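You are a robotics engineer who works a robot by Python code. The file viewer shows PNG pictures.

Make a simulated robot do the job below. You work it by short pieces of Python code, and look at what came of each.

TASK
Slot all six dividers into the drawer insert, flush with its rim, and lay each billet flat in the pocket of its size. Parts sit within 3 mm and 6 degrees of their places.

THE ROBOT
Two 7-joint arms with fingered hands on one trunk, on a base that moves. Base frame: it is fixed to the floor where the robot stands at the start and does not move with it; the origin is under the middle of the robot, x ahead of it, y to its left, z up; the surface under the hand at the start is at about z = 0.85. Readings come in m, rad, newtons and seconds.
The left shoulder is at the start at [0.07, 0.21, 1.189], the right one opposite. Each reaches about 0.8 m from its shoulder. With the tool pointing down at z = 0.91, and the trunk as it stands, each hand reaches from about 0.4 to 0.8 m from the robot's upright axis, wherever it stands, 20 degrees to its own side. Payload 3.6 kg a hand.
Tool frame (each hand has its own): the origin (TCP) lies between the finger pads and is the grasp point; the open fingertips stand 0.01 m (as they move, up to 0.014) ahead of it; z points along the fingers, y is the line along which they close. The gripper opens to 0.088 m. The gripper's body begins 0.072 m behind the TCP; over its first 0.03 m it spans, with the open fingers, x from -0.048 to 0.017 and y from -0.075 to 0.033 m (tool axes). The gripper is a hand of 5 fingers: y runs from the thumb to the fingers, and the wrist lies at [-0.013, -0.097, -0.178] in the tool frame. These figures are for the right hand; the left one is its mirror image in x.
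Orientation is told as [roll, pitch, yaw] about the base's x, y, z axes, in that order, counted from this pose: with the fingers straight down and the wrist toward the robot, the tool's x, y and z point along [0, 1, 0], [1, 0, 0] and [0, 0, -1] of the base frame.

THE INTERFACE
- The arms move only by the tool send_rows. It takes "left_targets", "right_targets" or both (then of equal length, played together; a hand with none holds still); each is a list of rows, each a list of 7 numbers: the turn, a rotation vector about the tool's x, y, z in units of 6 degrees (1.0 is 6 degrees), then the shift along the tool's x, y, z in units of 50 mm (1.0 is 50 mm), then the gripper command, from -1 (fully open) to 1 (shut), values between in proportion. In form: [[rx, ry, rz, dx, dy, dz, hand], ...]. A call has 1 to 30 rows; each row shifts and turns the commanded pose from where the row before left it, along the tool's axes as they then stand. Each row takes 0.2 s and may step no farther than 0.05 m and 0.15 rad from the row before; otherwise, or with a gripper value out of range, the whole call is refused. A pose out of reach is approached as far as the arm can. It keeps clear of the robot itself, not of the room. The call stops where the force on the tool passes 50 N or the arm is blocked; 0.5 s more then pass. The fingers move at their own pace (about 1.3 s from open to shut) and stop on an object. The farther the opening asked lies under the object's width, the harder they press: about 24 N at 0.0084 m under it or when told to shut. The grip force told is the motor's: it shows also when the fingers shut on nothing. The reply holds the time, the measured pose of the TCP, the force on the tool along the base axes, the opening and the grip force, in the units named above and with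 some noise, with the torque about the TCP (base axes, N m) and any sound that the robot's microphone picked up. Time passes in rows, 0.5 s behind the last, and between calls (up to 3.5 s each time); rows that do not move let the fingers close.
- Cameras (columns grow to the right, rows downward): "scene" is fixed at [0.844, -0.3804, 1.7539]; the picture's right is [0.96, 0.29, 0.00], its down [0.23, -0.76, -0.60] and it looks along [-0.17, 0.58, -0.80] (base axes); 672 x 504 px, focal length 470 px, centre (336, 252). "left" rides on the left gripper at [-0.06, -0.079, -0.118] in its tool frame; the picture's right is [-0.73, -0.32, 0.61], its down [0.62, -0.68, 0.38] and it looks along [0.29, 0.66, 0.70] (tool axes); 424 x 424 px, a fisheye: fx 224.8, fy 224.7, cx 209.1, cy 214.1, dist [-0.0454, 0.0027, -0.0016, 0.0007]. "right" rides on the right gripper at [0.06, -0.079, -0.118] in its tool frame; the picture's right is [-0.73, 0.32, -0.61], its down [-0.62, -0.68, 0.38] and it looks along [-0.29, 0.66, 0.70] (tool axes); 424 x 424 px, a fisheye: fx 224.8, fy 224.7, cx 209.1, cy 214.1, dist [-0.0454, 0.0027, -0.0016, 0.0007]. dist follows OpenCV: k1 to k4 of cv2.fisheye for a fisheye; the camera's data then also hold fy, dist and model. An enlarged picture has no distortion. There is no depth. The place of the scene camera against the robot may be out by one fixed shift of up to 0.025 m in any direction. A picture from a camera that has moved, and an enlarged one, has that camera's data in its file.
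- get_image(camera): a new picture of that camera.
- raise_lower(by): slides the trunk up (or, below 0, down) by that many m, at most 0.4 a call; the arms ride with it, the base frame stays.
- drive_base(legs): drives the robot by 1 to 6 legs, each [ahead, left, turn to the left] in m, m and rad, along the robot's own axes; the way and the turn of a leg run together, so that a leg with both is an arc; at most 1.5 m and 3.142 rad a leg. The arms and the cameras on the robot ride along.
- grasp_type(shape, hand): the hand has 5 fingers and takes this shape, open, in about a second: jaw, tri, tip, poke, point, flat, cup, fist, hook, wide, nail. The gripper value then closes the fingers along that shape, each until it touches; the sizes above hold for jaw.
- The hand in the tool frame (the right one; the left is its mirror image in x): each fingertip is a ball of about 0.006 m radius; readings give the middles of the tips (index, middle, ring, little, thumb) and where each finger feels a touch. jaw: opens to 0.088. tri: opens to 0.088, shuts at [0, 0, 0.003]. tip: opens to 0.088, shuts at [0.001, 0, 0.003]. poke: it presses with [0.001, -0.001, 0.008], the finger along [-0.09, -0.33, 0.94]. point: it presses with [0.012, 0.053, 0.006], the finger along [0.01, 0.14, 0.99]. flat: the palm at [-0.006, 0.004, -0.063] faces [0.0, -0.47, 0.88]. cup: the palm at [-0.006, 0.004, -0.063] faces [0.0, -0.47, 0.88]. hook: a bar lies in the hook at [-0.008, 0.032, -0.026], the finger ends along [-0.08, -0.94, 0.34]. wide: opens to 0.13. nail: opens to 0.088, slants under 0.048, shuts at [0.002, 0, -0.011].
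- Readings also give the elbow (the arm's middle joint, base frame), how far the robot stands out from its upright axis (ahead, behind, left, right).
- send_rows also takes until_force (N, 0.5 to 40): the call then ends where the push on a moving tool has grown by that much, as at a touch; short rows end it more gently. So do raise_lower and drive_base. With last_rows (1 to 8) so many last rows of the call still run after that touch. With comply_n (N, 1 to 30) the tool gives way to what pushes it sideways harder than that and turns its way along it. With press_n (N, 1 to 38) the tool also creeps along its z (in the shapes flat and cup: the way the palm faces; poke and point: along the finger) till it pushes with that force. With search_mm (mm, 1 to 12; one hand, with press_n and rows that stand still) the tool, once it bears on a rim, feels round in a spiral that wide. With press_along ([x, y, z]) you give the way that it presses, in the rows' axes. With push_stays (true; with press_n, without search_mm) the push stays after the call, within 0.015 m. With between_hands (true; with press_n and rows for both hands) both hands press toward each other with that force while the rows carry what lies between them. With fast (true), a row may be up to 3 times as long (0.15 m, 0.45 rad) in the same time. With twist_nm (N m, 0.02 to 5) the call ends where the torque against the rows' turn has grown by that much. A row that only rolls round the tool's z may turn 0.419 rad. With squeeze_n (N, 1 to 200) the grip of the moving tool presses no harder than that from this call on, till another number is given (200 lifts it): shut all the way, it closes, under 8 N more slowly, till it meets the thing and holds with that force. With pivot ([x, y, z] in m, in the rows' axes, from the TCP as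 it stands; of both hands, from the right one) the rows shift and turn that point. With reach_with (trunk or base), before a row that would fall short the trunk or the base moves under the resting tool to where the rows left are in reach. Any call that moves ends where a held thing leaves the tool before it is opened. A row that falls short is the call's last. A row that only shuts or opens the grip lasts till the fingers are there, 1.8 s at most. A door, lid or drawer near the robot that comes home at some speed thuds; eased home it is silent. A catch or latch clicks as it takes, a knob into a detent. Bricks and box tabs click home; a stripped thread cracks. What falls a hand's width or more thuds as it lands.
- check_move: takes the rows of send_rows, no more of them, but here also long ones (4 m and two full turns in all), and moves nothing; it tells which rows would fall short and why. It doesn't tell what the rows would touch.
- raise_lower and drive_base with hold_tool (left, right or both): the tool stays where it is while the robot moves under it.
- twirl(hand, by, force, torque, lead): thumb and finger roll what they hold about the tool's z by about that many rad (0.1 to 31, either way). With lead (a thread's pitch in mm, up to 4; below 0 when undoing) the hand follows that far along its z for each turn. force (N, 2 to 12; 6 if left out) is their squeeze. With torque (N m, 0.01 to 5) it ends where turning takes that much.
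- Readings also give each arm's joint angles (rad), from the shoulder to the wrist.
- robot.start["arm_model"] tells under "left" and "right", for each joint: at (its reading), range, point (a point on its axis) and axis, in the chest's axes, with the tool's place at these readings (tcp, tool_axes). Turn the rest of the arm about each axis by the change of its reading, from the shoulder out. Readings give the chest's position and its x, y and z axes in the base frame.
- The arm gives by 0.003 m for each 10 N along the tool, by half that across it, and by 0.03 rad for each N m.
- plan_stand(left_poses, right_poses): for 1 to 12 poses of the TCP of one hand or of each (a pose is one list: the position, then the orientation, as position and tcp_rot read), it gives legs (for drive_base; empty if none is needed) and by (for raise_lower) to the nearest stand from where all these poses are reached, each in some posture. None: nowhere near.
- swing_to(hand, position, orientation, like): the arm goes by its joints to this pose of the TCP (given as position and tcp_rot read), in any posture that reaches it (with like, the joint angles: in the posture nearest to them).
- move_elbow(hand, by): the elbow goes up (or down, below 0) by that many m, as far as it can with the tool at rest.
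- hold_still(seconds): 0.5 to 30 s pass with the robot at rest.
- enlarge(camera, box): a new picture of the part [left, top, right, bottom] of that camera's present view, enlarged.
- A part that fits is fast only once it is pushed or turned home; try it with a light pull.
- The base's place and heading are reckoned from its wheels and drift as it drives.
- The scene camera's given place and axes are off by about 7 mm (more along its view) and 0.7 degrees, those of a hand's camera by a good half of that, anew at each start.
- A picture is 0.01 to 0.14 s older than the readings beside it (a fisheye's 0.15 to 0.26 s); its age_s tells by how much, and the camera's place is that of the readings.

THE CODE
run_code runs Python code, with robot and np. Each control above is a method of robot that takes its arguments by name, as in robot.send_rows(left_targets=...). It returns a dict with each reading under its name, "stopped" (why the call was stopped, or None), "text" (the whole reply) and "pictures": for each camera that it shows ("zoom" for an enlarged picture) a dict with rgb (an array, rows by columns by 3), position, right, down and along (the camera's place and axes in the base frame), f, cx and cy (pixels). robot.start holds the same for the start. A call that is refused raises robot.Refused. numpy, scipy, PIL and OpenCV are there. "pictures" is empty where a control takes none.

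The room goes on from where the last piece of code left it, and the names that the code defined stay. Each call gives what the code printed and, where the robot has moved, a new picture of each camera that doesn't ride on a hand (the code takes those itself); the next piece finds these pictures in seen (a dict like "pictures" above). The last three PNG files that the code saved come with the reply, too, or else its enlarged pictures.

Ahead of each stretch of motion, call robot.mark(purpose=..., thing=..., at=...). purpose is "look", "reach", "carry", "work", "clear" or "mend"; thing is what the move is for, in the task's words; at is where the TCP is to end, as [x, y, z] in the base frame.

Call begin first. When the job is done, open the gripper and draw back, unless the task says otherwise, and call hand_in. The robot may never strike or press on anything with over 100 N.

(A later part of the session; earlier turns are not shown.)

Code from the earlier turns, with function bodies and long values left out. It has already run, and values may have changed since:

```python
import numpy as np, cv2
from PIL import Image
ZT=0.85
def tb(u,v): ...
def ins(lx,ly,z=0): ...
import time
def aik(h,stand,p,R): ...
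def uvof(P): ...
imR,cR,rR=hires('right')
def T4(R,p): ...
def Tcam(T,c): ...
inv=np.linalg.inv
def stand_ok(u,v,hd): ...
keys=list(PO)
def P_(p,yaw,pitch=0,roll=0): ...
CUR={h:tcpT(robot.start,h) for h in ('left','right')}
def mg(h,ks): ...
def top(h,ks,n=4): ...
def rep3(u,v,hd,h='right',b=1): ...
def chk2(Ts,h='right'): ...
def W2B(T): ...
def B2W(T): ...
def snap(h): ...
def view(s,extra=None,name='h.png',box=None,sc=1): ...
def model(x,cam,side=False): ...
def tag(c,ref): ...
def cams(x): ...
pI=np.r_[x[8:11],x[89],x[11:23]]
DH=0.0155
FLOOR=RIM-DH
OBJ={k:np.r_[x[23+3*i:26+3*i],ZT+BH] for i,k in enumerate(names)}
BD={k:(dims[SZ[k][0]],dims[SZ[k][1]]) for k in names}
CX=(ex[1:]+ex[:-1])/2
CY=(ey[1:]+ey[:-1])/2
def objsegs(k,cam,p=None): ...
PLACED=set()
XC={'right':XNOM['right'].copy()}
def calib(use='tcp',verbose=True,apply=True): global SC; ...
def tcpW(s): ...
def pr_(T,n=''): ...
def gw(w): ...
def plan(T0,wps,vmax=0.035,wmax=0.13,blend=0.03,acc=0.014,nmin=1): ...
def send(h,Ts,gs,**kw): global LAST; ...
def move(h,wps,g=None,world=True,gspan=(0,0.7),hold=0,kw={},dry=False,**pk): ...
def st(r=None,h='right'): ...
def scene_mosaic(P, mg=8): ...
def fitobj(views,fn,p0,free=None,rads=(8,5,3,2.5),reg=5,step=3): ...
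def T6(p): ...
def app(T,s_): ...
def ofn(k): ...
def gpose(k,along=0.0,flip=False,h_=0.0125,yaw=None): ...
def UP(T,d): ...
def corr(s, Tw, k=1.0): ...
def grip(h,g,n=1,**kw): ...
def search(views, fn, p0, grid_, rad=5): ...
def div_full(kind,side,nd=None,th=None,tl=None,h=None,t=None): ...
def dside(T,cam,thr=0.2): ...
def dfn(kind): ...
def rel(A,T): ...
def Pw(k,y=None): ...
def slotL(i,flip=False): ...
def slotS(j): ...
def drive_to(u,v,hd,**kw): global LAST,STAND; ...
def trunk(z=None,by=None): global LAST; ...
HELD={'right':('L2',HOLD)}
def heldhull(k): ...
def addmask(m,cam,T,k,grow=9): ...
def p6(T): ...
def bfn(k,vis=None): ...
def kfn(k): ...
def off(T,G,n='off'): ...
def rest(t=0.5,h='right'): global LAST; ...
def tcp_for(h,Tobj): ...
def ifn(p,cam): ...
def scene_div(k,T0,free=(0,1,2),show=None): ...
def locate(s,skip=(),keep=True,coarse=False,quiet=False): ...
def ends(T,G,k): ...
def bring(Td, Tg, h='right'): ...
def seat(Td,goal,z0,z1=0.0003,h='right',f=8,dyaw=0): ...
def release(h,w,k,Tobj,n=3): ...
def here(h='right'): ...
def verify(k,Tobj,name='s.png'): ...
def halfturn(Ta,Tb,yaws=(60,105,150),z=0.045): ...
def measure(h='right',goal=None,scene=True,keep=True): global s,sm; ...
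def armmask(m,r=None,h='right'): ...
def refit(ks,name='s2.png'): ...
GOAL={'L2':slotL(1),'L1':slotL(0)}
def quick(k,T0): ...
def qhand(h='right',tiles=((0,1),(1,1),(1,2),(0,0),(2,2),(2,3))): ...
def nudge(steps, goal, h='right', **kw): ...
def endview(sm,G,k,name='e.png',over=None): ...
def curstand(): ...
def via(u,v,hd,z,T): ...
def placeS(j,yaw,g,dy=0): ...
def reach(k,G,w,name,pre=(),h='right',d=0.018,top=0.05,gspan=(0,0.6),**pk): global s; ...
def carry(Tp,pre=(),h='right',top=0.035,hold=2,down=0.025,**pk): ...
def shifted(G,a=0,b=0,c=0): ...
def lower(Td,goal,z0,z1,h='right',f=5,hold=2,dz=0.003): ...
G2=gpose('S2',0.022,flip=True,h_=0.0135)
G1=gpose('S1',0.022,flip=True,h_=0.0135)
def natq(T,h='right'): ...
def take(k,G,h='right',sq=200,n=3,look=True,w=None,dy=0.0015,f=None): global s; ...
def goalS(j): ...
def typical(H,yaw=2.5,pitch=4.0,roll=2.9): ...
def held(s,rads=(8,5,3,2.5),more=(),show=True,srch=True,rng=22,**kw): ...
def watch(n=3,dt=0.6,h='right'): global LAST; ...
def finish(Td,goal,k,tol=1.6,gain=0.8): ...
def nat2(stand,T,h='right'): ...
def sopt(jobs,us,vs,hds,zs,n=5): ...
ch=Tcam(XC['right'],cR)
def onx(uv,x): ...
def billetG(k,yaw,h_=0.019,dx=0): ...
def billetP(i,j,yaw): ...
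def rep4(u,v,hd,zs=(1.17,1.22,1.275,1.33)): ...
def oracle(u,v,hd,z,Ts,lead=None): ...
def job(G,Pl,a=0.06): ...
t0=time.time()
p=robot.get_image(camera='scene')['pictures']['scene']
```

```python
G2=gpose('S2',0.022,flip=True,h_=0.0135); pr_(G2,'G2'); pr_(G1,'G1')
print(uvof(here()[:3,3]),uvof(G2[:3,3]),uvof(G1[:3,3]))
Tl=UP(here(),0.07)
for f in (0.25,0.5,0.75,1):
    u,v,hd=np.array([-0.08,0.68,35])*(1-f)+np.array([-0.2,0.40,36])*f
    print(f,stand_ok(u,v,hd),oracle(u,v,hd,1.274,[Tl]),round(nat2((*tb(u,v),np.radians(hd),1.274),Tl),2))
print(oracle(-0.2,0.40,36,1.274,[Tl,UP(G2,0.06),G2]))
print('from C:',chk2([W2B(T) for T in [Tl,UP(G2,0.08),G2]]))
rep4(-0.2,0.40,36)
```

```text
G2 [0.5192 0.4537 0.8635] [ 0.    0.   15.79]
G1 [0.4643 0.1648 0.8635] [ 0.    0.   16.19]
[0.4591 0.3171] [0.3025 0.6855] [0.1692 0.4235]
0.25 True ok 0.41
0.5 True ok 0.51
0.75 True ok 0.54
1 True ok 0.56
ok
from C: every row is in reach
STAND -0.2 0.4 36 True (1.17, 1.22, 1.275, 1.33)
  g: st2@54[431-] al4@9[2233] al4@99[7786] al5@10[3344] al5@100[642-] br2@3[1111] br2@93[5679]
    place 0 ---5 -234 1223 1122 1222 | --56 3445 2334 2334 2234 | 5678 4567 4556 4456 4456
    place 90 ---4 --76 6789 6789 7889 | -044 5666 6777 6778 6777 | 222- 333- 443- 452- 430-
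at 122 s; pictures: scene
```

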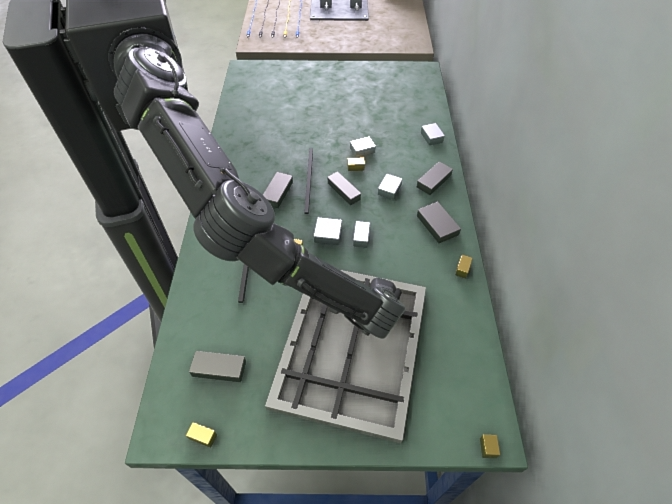

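```python
stC=(*tb(-0.08,0.68),np.radians(35),1.274)
print([round(nat2(stC,T),2) for T in (Tl,UP(G2,0.08),G2)])
r=aik('right',stC,G2[:3,3],G2[:3,:3]); Q,m,el=r
for q,mm,e in zip(Q[0],m[0],el[0]):
    if mm>0: print(q.round(2),round(mm,2),e.round(2))
pk=dict(vmax=0.04,wmax=0.14,acc=0.013,blend=0.025)
Ts=plan(CUR['right'],[W2B(T) for T in [UP(here(),0.07),UP(G2,0.06),UP(G2,0.018)]],**pk); print(len(Ts))
print(chk2(Ts+[W2B(G2),W2B(UP(G2,0.07))]))
print(robot.start['arm_model']['right'])
```

```text
[np.float64(0.08), np.float64(-1.0), np.float64(-1.0)]
16
every row is in reach
{'at': [1.934, 0.3447, -1.64375, 1.59383, -1.84464, 1.4118, -1.8607], 'range': [[-1.15192, 2.96706], [-0.40143, 2.56563], [-2.56563, 2.56563], [0.03491, 2.51327], [-2.86234, 2.86234], [-1.41372, 1.41372], [-3.00197, 3.00197]], 'point': [[0.0674, -0.1438, 0.0001], [0.0674, -0.2117, 0.0], [0.1483, -0.2428, 0.031], [0.347, -0.2882, 0.1046], [0.4027, -0.2092, 0.1187], [0.4661, -0.0218, 0.1278], [0.4994, -0.0218, 0.084]], 'axis': [[0.0, -1.0, -0.0012], [0.3573, 0.0011, -0.934], [0.879, -0.3383, 0.3359], [-0.3334, 0.0674, 0.9404], [0.3205, 0.9462, 0.0458], [-0.7634, 0.2866, -0.5789], [0.6045, 0.0012, -0.7966]], 'slides': [False, False, False, False, False, False, False], 'tcp': [0.5636, -0.009, -0.0497], 'tool_axes': [[-0.0001, 1.0, 0.0014], [1.0, 0.0001, 0.0033], [0.0033, 0.0014, -1.0]]}
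at 122 s; pictures: scene
```

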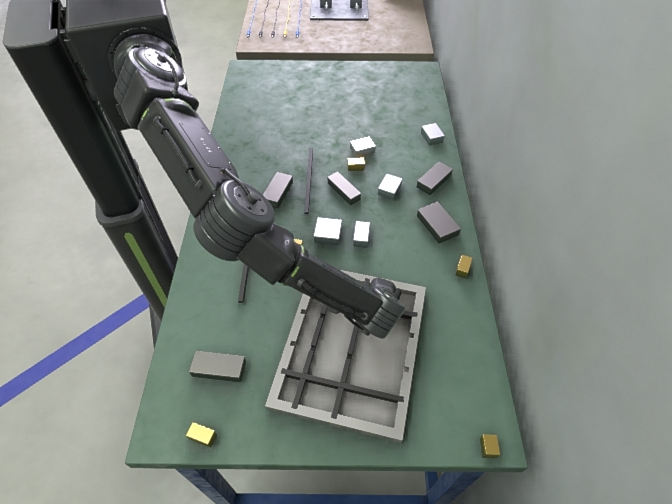

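```python
robot.mark(purpose='clear',thing='divider',at=W2B(Tl)[:3,3].tolist())
move('right',[Tl],g=gw(0.026),gspan=(0.5,1),vmax=0.03,acc=0.012)
robot.mark(purpose='reach',thing='divider',at=W2B(G2)[:3,3].tolist())
r=drive_to(-0.2,0.40,36,hold_tool='right'); print(r['text'])
s=snap('right'); locate(s,coarse=True); calib(verbose=1); view(s)
smI=refit(['S3','S4','L1','L2'])
```

```text
t=123.0 W [0.7725 0.1441 0.9373] [ 4.77 -3.43 90.14] err [ 0.1  0.5 -0.1] [ 0.06 -0.   -0.  ] F [0.6, -1.2, 0.2] M [0.02, -0.04, -0.05] open 0.0231 0.2 q [ 1.06  1.5  -1.61  1.21  2.57 -1.07 -1.69]
    right joints allow a turn about the tool's z of: [0.698, -0.349]
leg [-0.211 -0.227  0.013] goal [0.108 0.017] 0.619
None [0.1094, 0.0213, 0.622]
t=129.8 W [0.7714 0.149  0.937 ] [ 4.94 -3.43 90.54] err [0. 0. 0.] [0. 0. 0.] F [-0.1, -0.3, -0.5] M [0.01, 0.04, -0.02] open 0.0235 0.1 q [ 1.22  0.89 -1.53  1.08  2.18 -0.87 -1.08]
clock: 129.8
left_position: [0.2021, 0.5385, 1.1743]
left_tcp_rot: [-0.002, 0.001, 0.624]
left_force: [0.3, -0.5, -0.5]
left_wrist_torque: [-0.02, 0.03, -0.04]
left_opening: 0.088
left_finger_force: 0.0
left_shape: jaw
left_fingertips: [[-0.0051, 0.0489, 0.002], [0.0088, 0.0496, 0.0032], [0.0223, 0.0505, 0.0], [0.0363, 0.0476, -0.0161], [0.0003, -0.0501, 0.0007]]
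left_joint angles: [0.478, 2.204, -0.499, 2.361, 1.632, -0.667, 0.648]
left_elbow: [-0.151, 0.4063, 1.4369]
right_position: [0.7638, 0.1212, 0.936]
right_tcp_rot: [0.086, -0.059, 1.571]
right_force: [-0.1, -0.3, -0.5]
right_wrist_torque: [0.01, 0.04, -0.02]
right_opening: 0.0235
right_finger_force: 0.1
right_shape: tri
right_fingertips: [[0.008, 0.0178, 0.0036], [-0.0079, 0.0177, 0.0043], [-0.021, -0.006, -0.0467], [-0.0303, -0.0071, -0.0526], [0.0012, -0.0198, 0.0032]]
right_joint angles: [1.216, 0.888, -1.532, 1.077, 2.178, -0.874, -1.077]
right_elbow: [0.5775, -0.1692, 1.1996]
trunk travel left (down, up): [-0.809, 0.131]
robot x, y, heading: [0.1094, 0.0213, 0.622]
stands out: [0.648, 0.267, 0.542, 0.496]
chest position: [0.1097, 0.0205, 1.2729]
chest axes: [[0.8119, 0.5838, -0.0019], [-0.5838, 0.8119, 0.0], [0.0016, 0.0011, 1.0]]
locate err 0.42 inl 1344 / 1975 dTCP mm [ 0.2 -4.6  0.9] deg [-0.13  0.05 -0.04]
tcp cost 36.4 Xr [-0.39 -0.15  0.05] [ 0.5 -0.1  1.9] tilt [ 0.02 -0.01] z 0.1 scale -0.0101 stands [(np.float64(0.43), 8.4, 22.1), (np.float64(0.57), 8.3, 23.6), (np.float64(0.44), 9.0, 23.2)]
[[-0.09 -0.15  0.12  0.53  0.01 -0.09]
 [ 0.18 -0.07 -0.05  0.55 -0.29  0.59]
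 [ 0.11 -0.05 -0.01  0.26  0.51 -0.73]
 [ 0.07  0.03  0.01 -0.85 -0.86 -0.78]
 [ 0.07  0.02  0.   -0.77 -0.35 -0.08]
 [-0.09  0.02 -0.   -0.   -0.   -0.52]]
insert shift [-0.08  0.07  0.    0.  ] [(0.14, 1560)]
S3 [(0.29, 124)] mm [ 0.9 -0.1  0. ] deg [ 0.    0.   -0.27]
S4 [(0.32, 745)] mm [0.54 0.33 0.  ] deg [0.   0.   0.16]
L1 [(0.36, 426)] mm [0.04 0.1  0.  ] deg [ 0.    0.   -0.11]
L2 [(0.65, 535)] mm [ 0.08 -0.13  0.  ] deg [ 0.    0.   -0.22]
at 130 s; pictures: scene, h.png, s2.png
```

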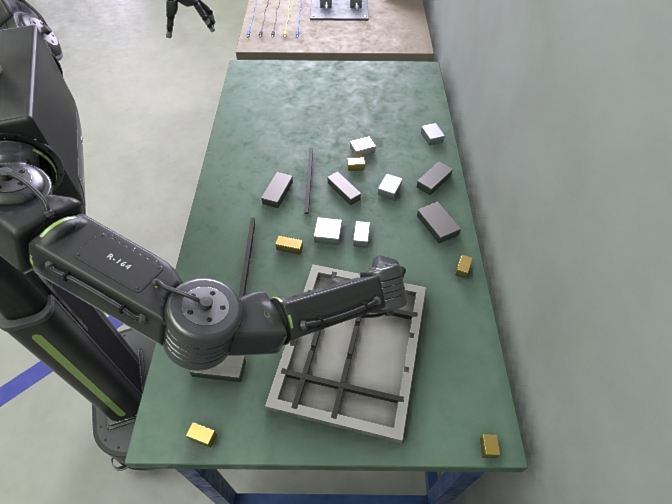

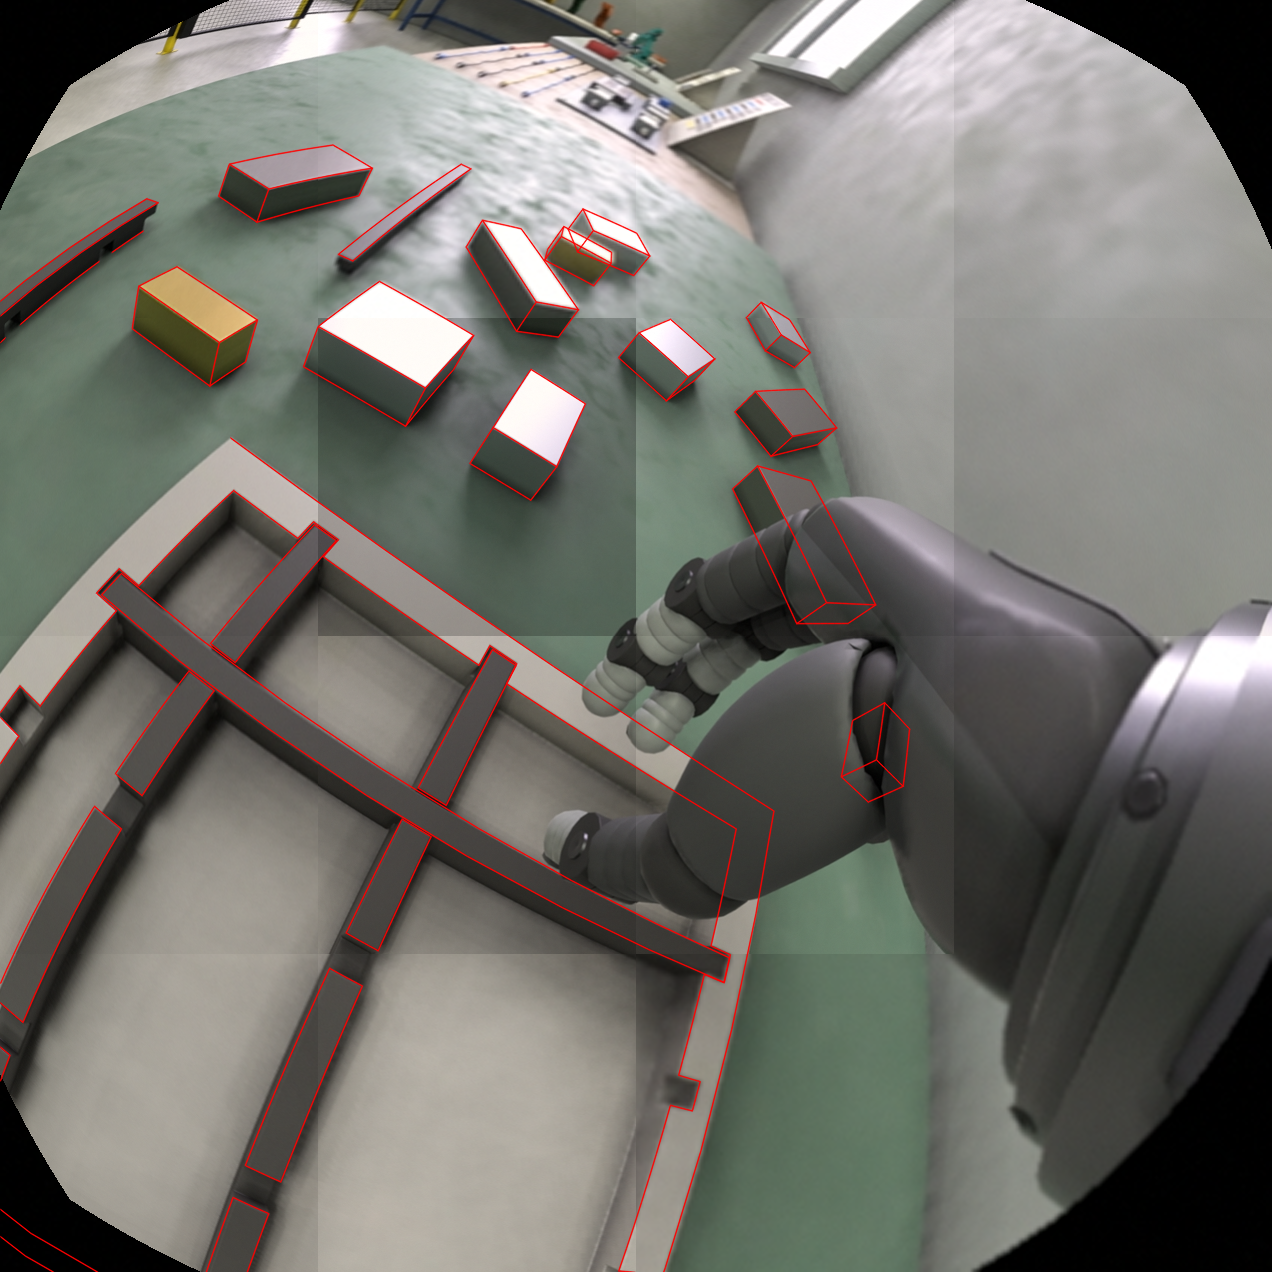

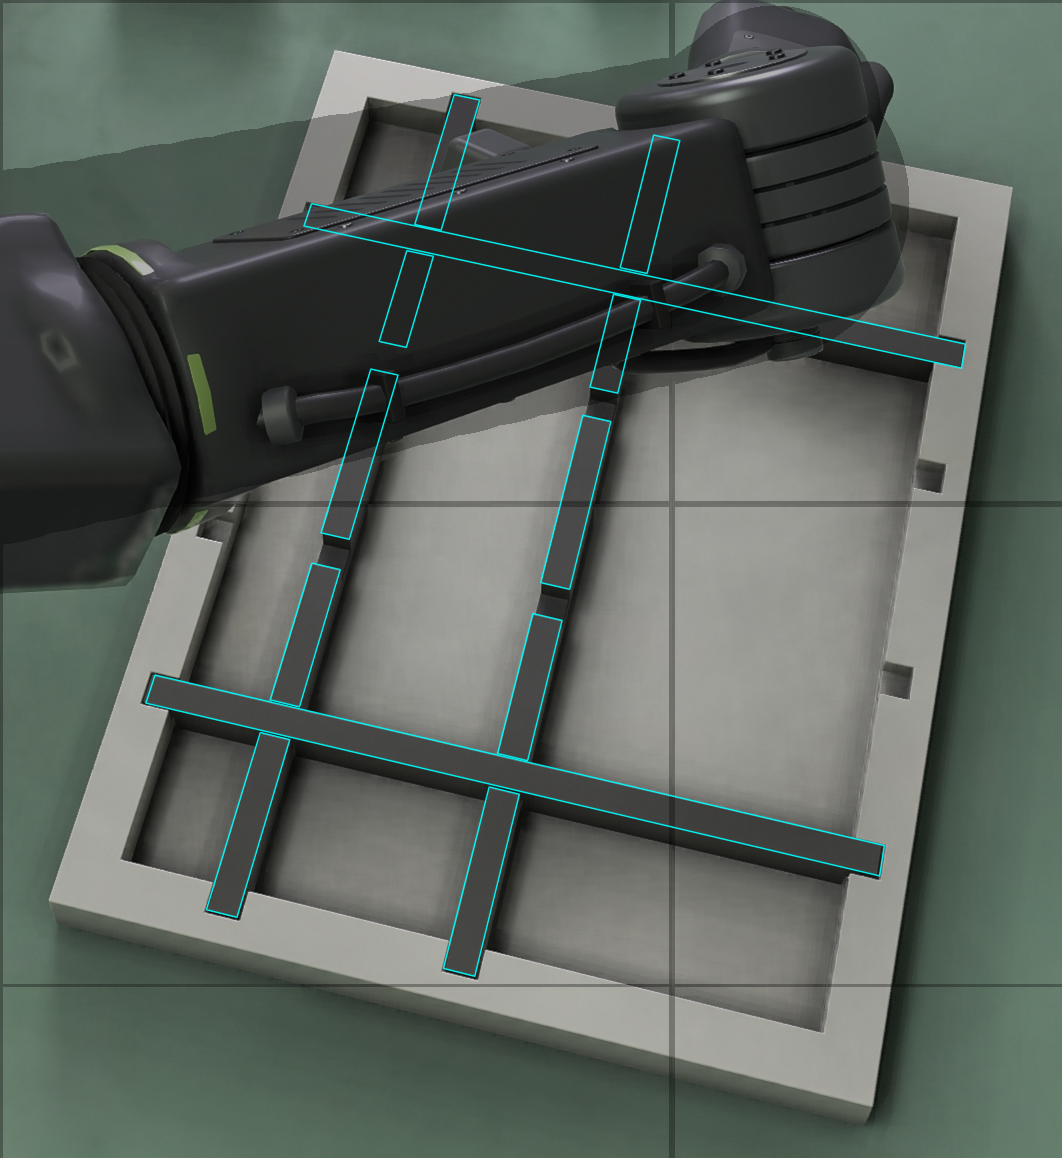

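```python
for k in ('S3','L1','L2'):
    try:
        p,e=fitobj([s,smI],kfn(k),np.r_[OBJ[k][:4],0,0],rads=(4,2.5,2),step=2); off(T6(p),GOAL[k],f'{k} {e}'); ends(T6(p),GOAL[k],k)
    except Exception as ex: print(k,ex)
p,e=fitobj([s],ofn('S2'),OBJ['S2'],[0,1,2]); print('S2 moved',((p-OBJ['S2'])*[1e3,1e3,57.3,0]).round(2),e)
ok=reach('S2',G2,0.026,'divider')
```

```text
S3 [(0.26, 891), (0.46, 190)] mm [ 0.97  1.24 -4.2 ] deg [-0.89 -1.67 -0.6 ]
   ends (along,side,up) mm [[1.03, 2.48, -7.73], [0.91, 0.0, -0.66]]
L1 [(0.28, 686), (0.72, 431)] mm [ 1.67  1.08 -5.38] deg [ 1.66 -0.39 -0.14]
   ends (along,side,up) mm [[1.67, 1.47, -6.47], [1.66, 0.68, -4.29]]
L2 [(0.59, 556), (0.15, 816)] mm [ 0.04  0.02 -0.3 ] deg [-14.05  -0.46  -0.21]
   ends (along,side,up) mm [[0.04, 0.43, -1.65], [0.03, -0.39, 1.05]]
S2 moved [ 0.88 -0.88 -0.01  0.  ] [(0.34, 85)]
t=133.8 W [0.5194 0.4536 0.8803] [-0.33 -0.19 16.09] err [ 0.2 -0.1 -1.2] [-0.27 -0.27  0.3 ] F [-0.2, -0.3, 1.2] M [0.02, -0.01, 0.04] open 0.0235 0.0 q [ 1.18 -0.18 -1.75  0.92  0.64 -1.3   1.73]
    right joints allow a turn about the tool's z of: [0.349, -1.222]
   tips [[0.008, 0.0178, 0.0036], [-0.0079, 0.0177, 0.0043], [-0.021, -0.006, -0.0467], [-0.0303, -0.0071, -0.0526], [0.0012, -0.0198, 0.0032]]
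locate err 0.54 inl 731 / 1229 dTCP mm [-3.5  4.5  1. ] deg [ 0.05  0.12 -0.  ]
cam [0.5159 0.4581 0.8813] [-0.25 -0.09 16.08]
goal [0.5192 0.4537 0.8635] [ 0.    0.   15.79]
object moved [-0.09  0.19 -0.05  0.  ] [(0.1, 550)]
at 134 s; pictures: scene, h.png
```

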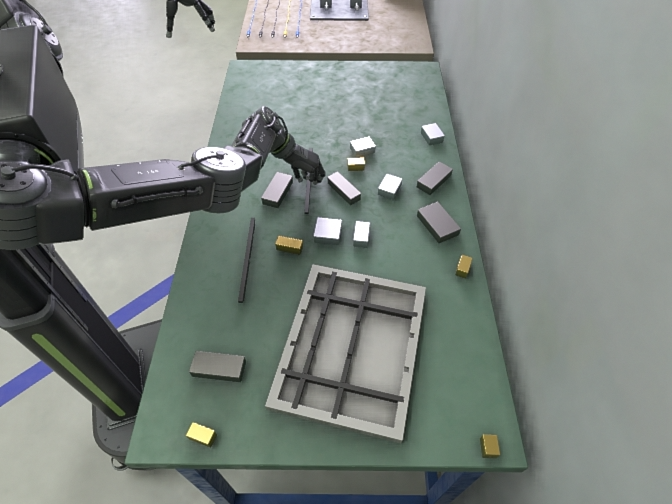

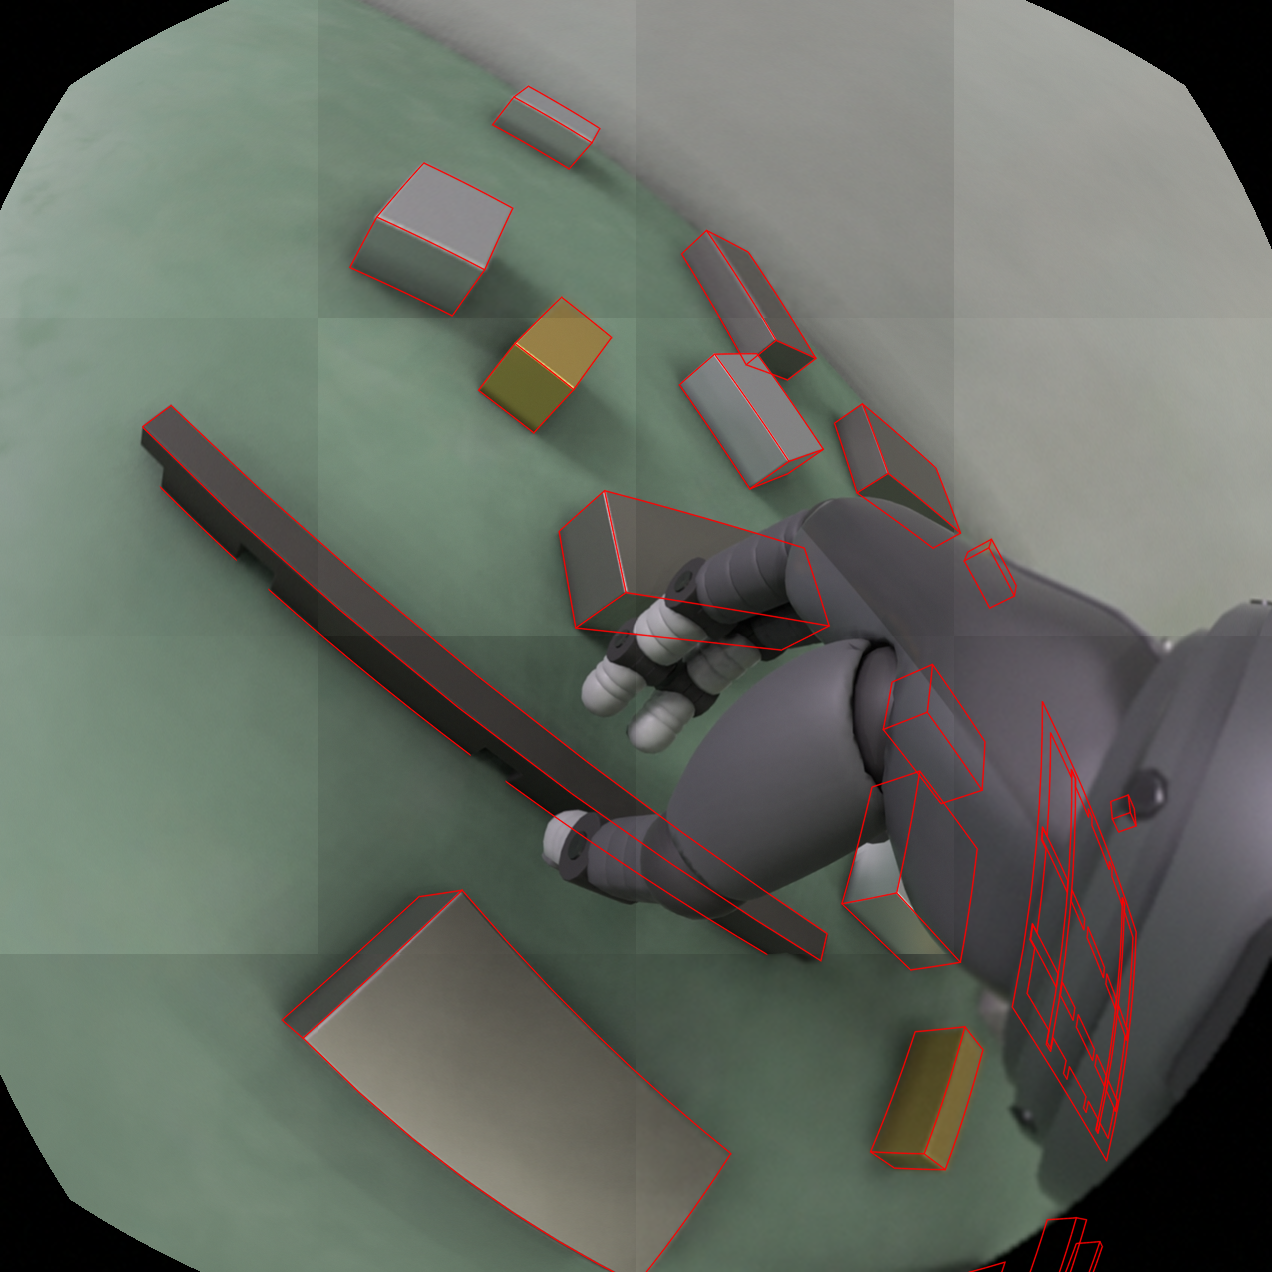

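```python
smI=refit(['S3','S4','L1','L2'])
Td=take('S2',G2,sq=7,w=0.021)
goal=goalS(2); GOAL['S2']=slotS(2)
Tp=typical(HELD['right'][1]); pr_(goal@inv(Tp),'place typ'); pr_(tcp_for('right',goal),'place now')
```

```text
insert shift [-0.07  0.06  0.    0.  ] [(0.11, 2164)]
S3 [(0.36, 674)] mm [ 0.79 -0.58  0.  ] deg [ 0.    0.   -0.03]
S4 [(0.34, 742)] mm [0.69 0.32 0.  ] deg [0.   0.   0.17]
L1 [(0.49, 762)] mm [0.01 0.04 0.  ] deg [ 0.    0.   -0.14]
L2 [(0.6, 768)] mm [ 0.03 -0.    0.  ] deg [ 0.    0.   -0.17]
t=135.0 W [0.5249 0.4489 0.8637] [ 0.13 -0.19 15.45] err [ 0.9 -0.8  0. ] [-0.05 -0.29 -0.04] F [0.1, -0.4, -0.3] M [-0.06, -0.01, 0.01] open 0.0204 0.1 q [ 1.14 -0.18 -1.76  0.88  0.61 -1.27  1.74]
    right joints allow a turn about the tool's z of: [0.175, -1.222]
t=136.7 W [0.526  0.4484 0.8622] [ 0.13 -0.19 15.51] err [ 2.  -1.3 -1.5] [-0.05 -0.29  0.02] F [-0.1, -0.4, 1.1] M [-0.03, -0.01, 0.0] open 0.0054 6.6 q [ 1.14 -0.18 -1.76  0.88  0.61 -1.26  1.74]
    right_touch: [[0.008, 0.0044, 0.0033], [-0.0078, 0.0044, 0.0026], -, -, [0.0014, -0.0069, 0.0029]]
    right joints allow a turn about the tool's z of: [0.175, -1.222]
   tips [[0.0078, 0.0079, 0.0033], [-0.0072, 0.0077, 0.004], [-0.0208, -0.0063, -0.0508], [-0.0301, -0.0069, -0.0561], [0.0, -0.0101, 0.0029]]
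locate err 0.75 inl 462 / 957 dTCP mm [-4.2  4.3  1.8] deg [0.07 0.24 0.02]
held S2 [(0.14, 981)] slip mm [-1.3  0.9  0.2] deg [-1.34 -0.22  0.64] | in hand [23.3 -0.6 -2.2] [  -1.34   -0.21 -179.36]
crossings [[0.07, 0.01], [0.13, 0.03]] aim [0.06 0.02]
place typ [0.7744 0.0909 0.8681] [ 4.12 -2.72 90.54]
place now [0.7745 0.0902 0.8683] [ 0.23 -1.34 92.39]
at 137 s; pictures: scene, s2.png, h.png
```

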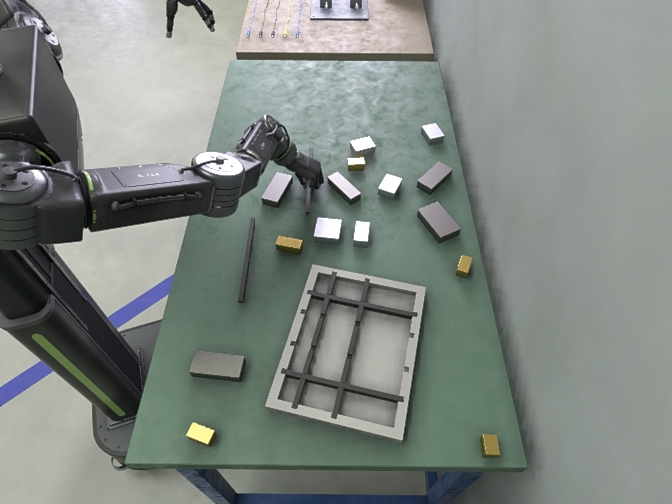

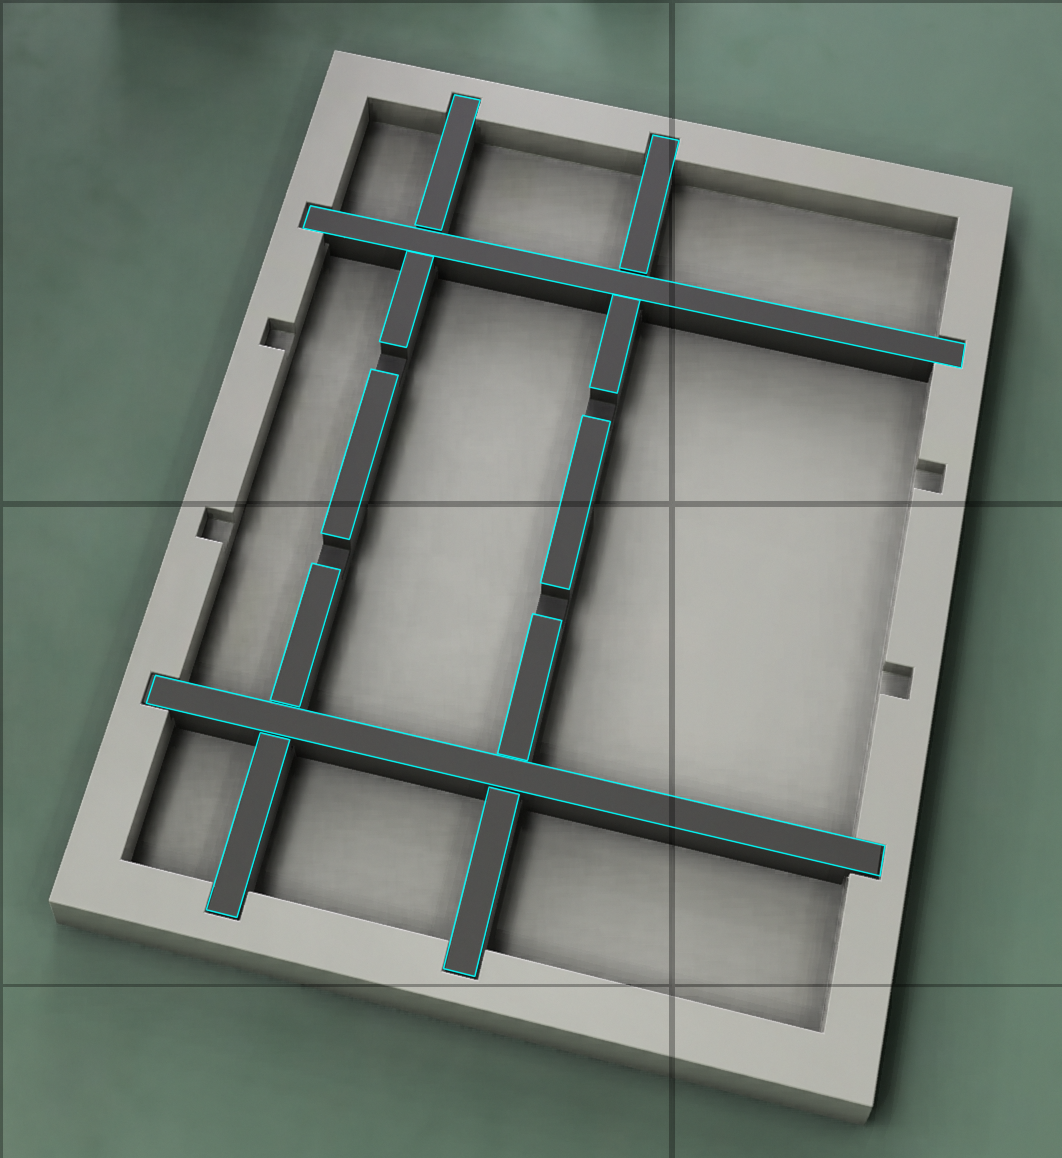

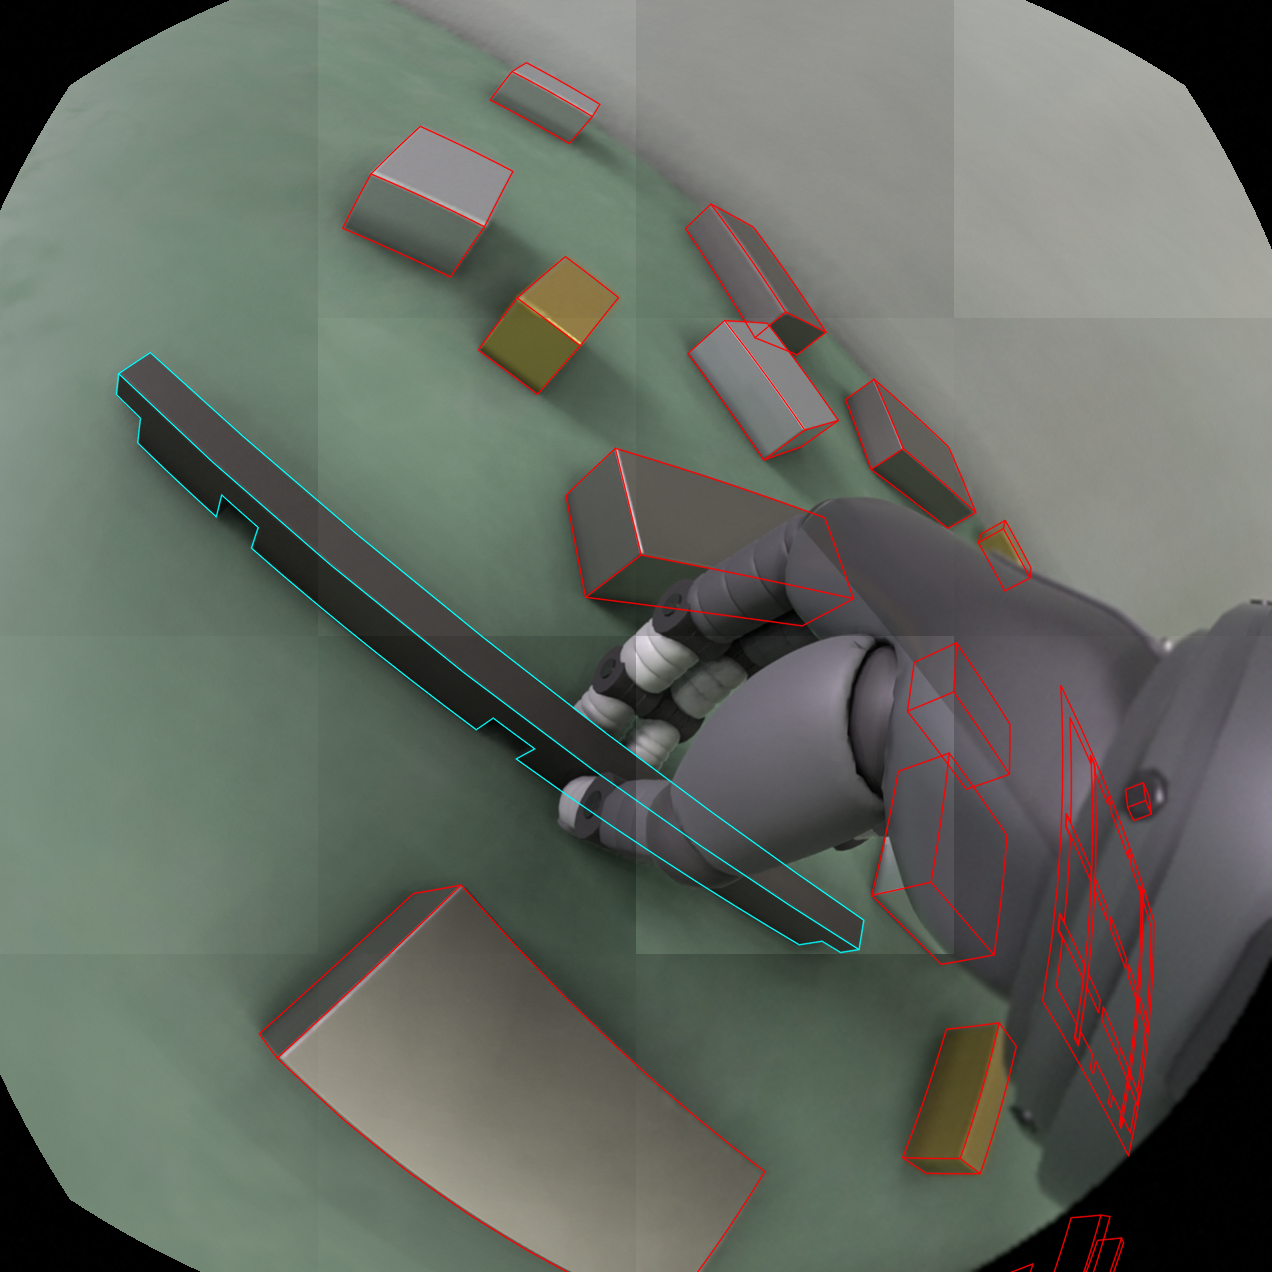

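```python
HELD['right']=('S2',typical(HELD['right'][1]))
Tp=tcp_for('right',UP(goal,DH+0.008))
robot.mark(purpose='carry',thing='divider',at=W2B(tcp_for('right',goal))[:3,3].tolist())
if carry(Tp,pre=[UP(here(),0.07)]):
    Td=measure(goal=goal)
```

```text
rows 19
t=142.1 W [0.7739 0.091  0.8918] [ 4.23 -2.82 90.46] err [-0.5  0.1  0.1] [ 0.1   0.11 -0.08] F [0.2, -0.6, -0.8] M [0.01, 0.0, -0.03] open 0.0044 6.8 q [ 1.11  0.94 -1.55  1.02  2.3  -0.84 -1.29]
    right_touch: [[0.008, 0.0033, 0.0038], [-0.007, 0.0041, 0.0035], -, -, [-0.0001, -0.0062, 0.0025]]
    right joints allow a turn about the tool's z of: [0.524, -0.524]
locate err 0.41 inl 1274 / 1839 dTCP mm [-0.6 -1.2  0.2] deg [ 0.   -0.1   0.17]
held S2 [(0.19, 953)] slip mm [-0.3  2.2 -1.1] deg [ 0.15 -1.02 -3.72] | in hand [23.7  0.1  0.4] [ -2.45  -5.19 178.82]
hand cam mm [-1.49  1.14 22.72] deg [ 0.25 -1.02 -3.62]
held S2 [(0.21, 950), (0.64, 206)] slip mm [ 0.1  0.  -0. ] deg [-0.02  0.07  0.06] | in hand [23.5  0.2  0.3] [ -2.48  -5.12 178.88]
both mm [-1.36  1.15 22.71] deg [ 0.23 -0.95 -3.56]
   ends (along,side,up) mm [[-1.11, 8.69, 20.73], [-1.61, -6.39, 24.7]]
at 142 s; pictures: scene, h.png, s.png
```

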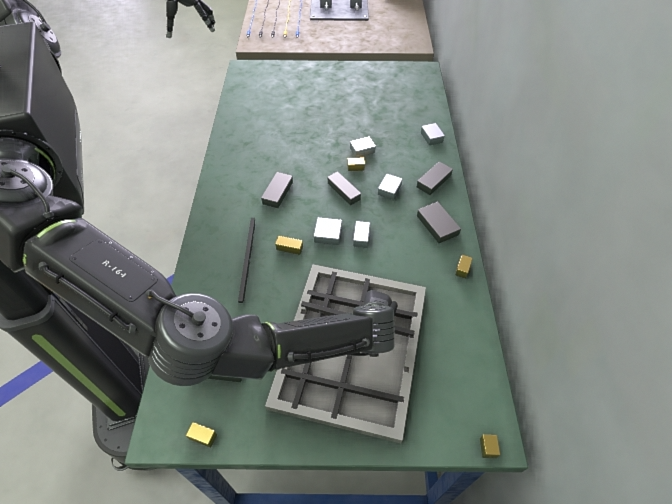

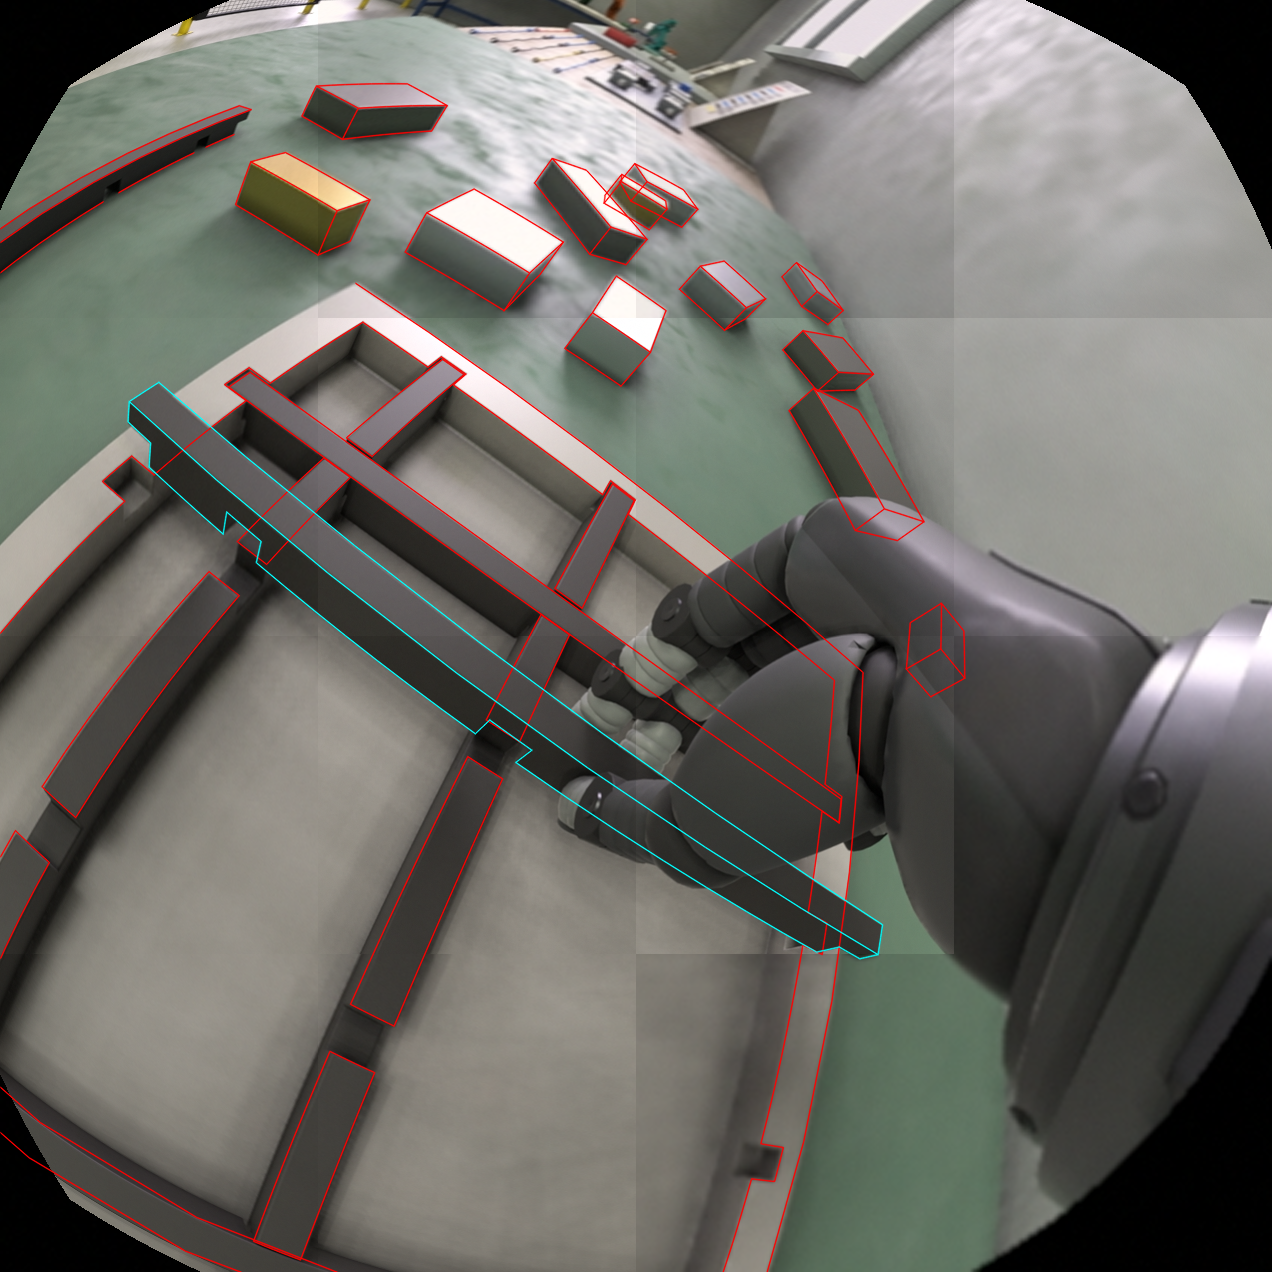

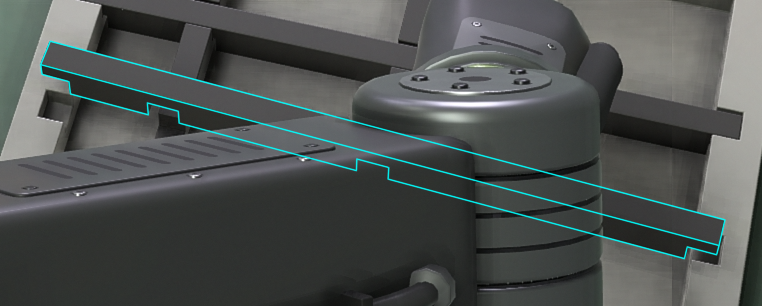

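```python
move('right',[bring(Td,UP(goal,DH+0.0025))],vmax=0.006,wmax=0.025,acc=0.004,hold=3)
Td=measure(goal=goal)
```

```text
t=143.5 W [0.7755 0.0906 0.8859] [ 5.09 -2.65 94.01] err [-0.2 -0.7 -0.7] [ 0.17  0.03 -0.05] F [-0.6, 0.2, 0.0] M [-0.01, -0.02, 0.0] open 0.0043 7.1 q [ 1.1   0.88 -1.53  0.91  2.31 -0.94 -1.37]
    right_touch: [[0.0081, 0.0043, 0.0039], [-0.0077, 0.0046, 0.0031], -, -, [0.0007, -0.0058, 0.0035]]
    right joints allow a turn about the tool's z of: [0.524, -0.349]
locate err 0.41 inl 1257 / 1793 dTCP mm [-0.4 -0.5  1.5] deg [-0.03  0.06  0.13]
held S2 [(0.26, 943)] slip mm [ 0.  -0.3  0.2] deg [-0.09  0.38  0.4 ] | in hand [23.5 -0.1  0.2] [ -2.6   -4.73 179.26]
hand cam mm [ 0.52 -0.33 18.7 ] deg [-0.05  0.45  0.38]
held S2 [(0.26, 945), (0.51, 80)] slip mm [ 0.2 -0.   0. ] deg [-0.02  0.09  0.06] | in hand [23.4 -0.1  0.1] [ -2.63  -4.64 179.32]
both mm [ 0.7  -0.35 18.74] deg [-0.07  0.54  0.44]
   ends (along,side,up) mm [[0.71, -1.29, 19.88], [0.69, 0.59, 17.6]]
at 144 s; pictures: scene, h.png, s.png
```

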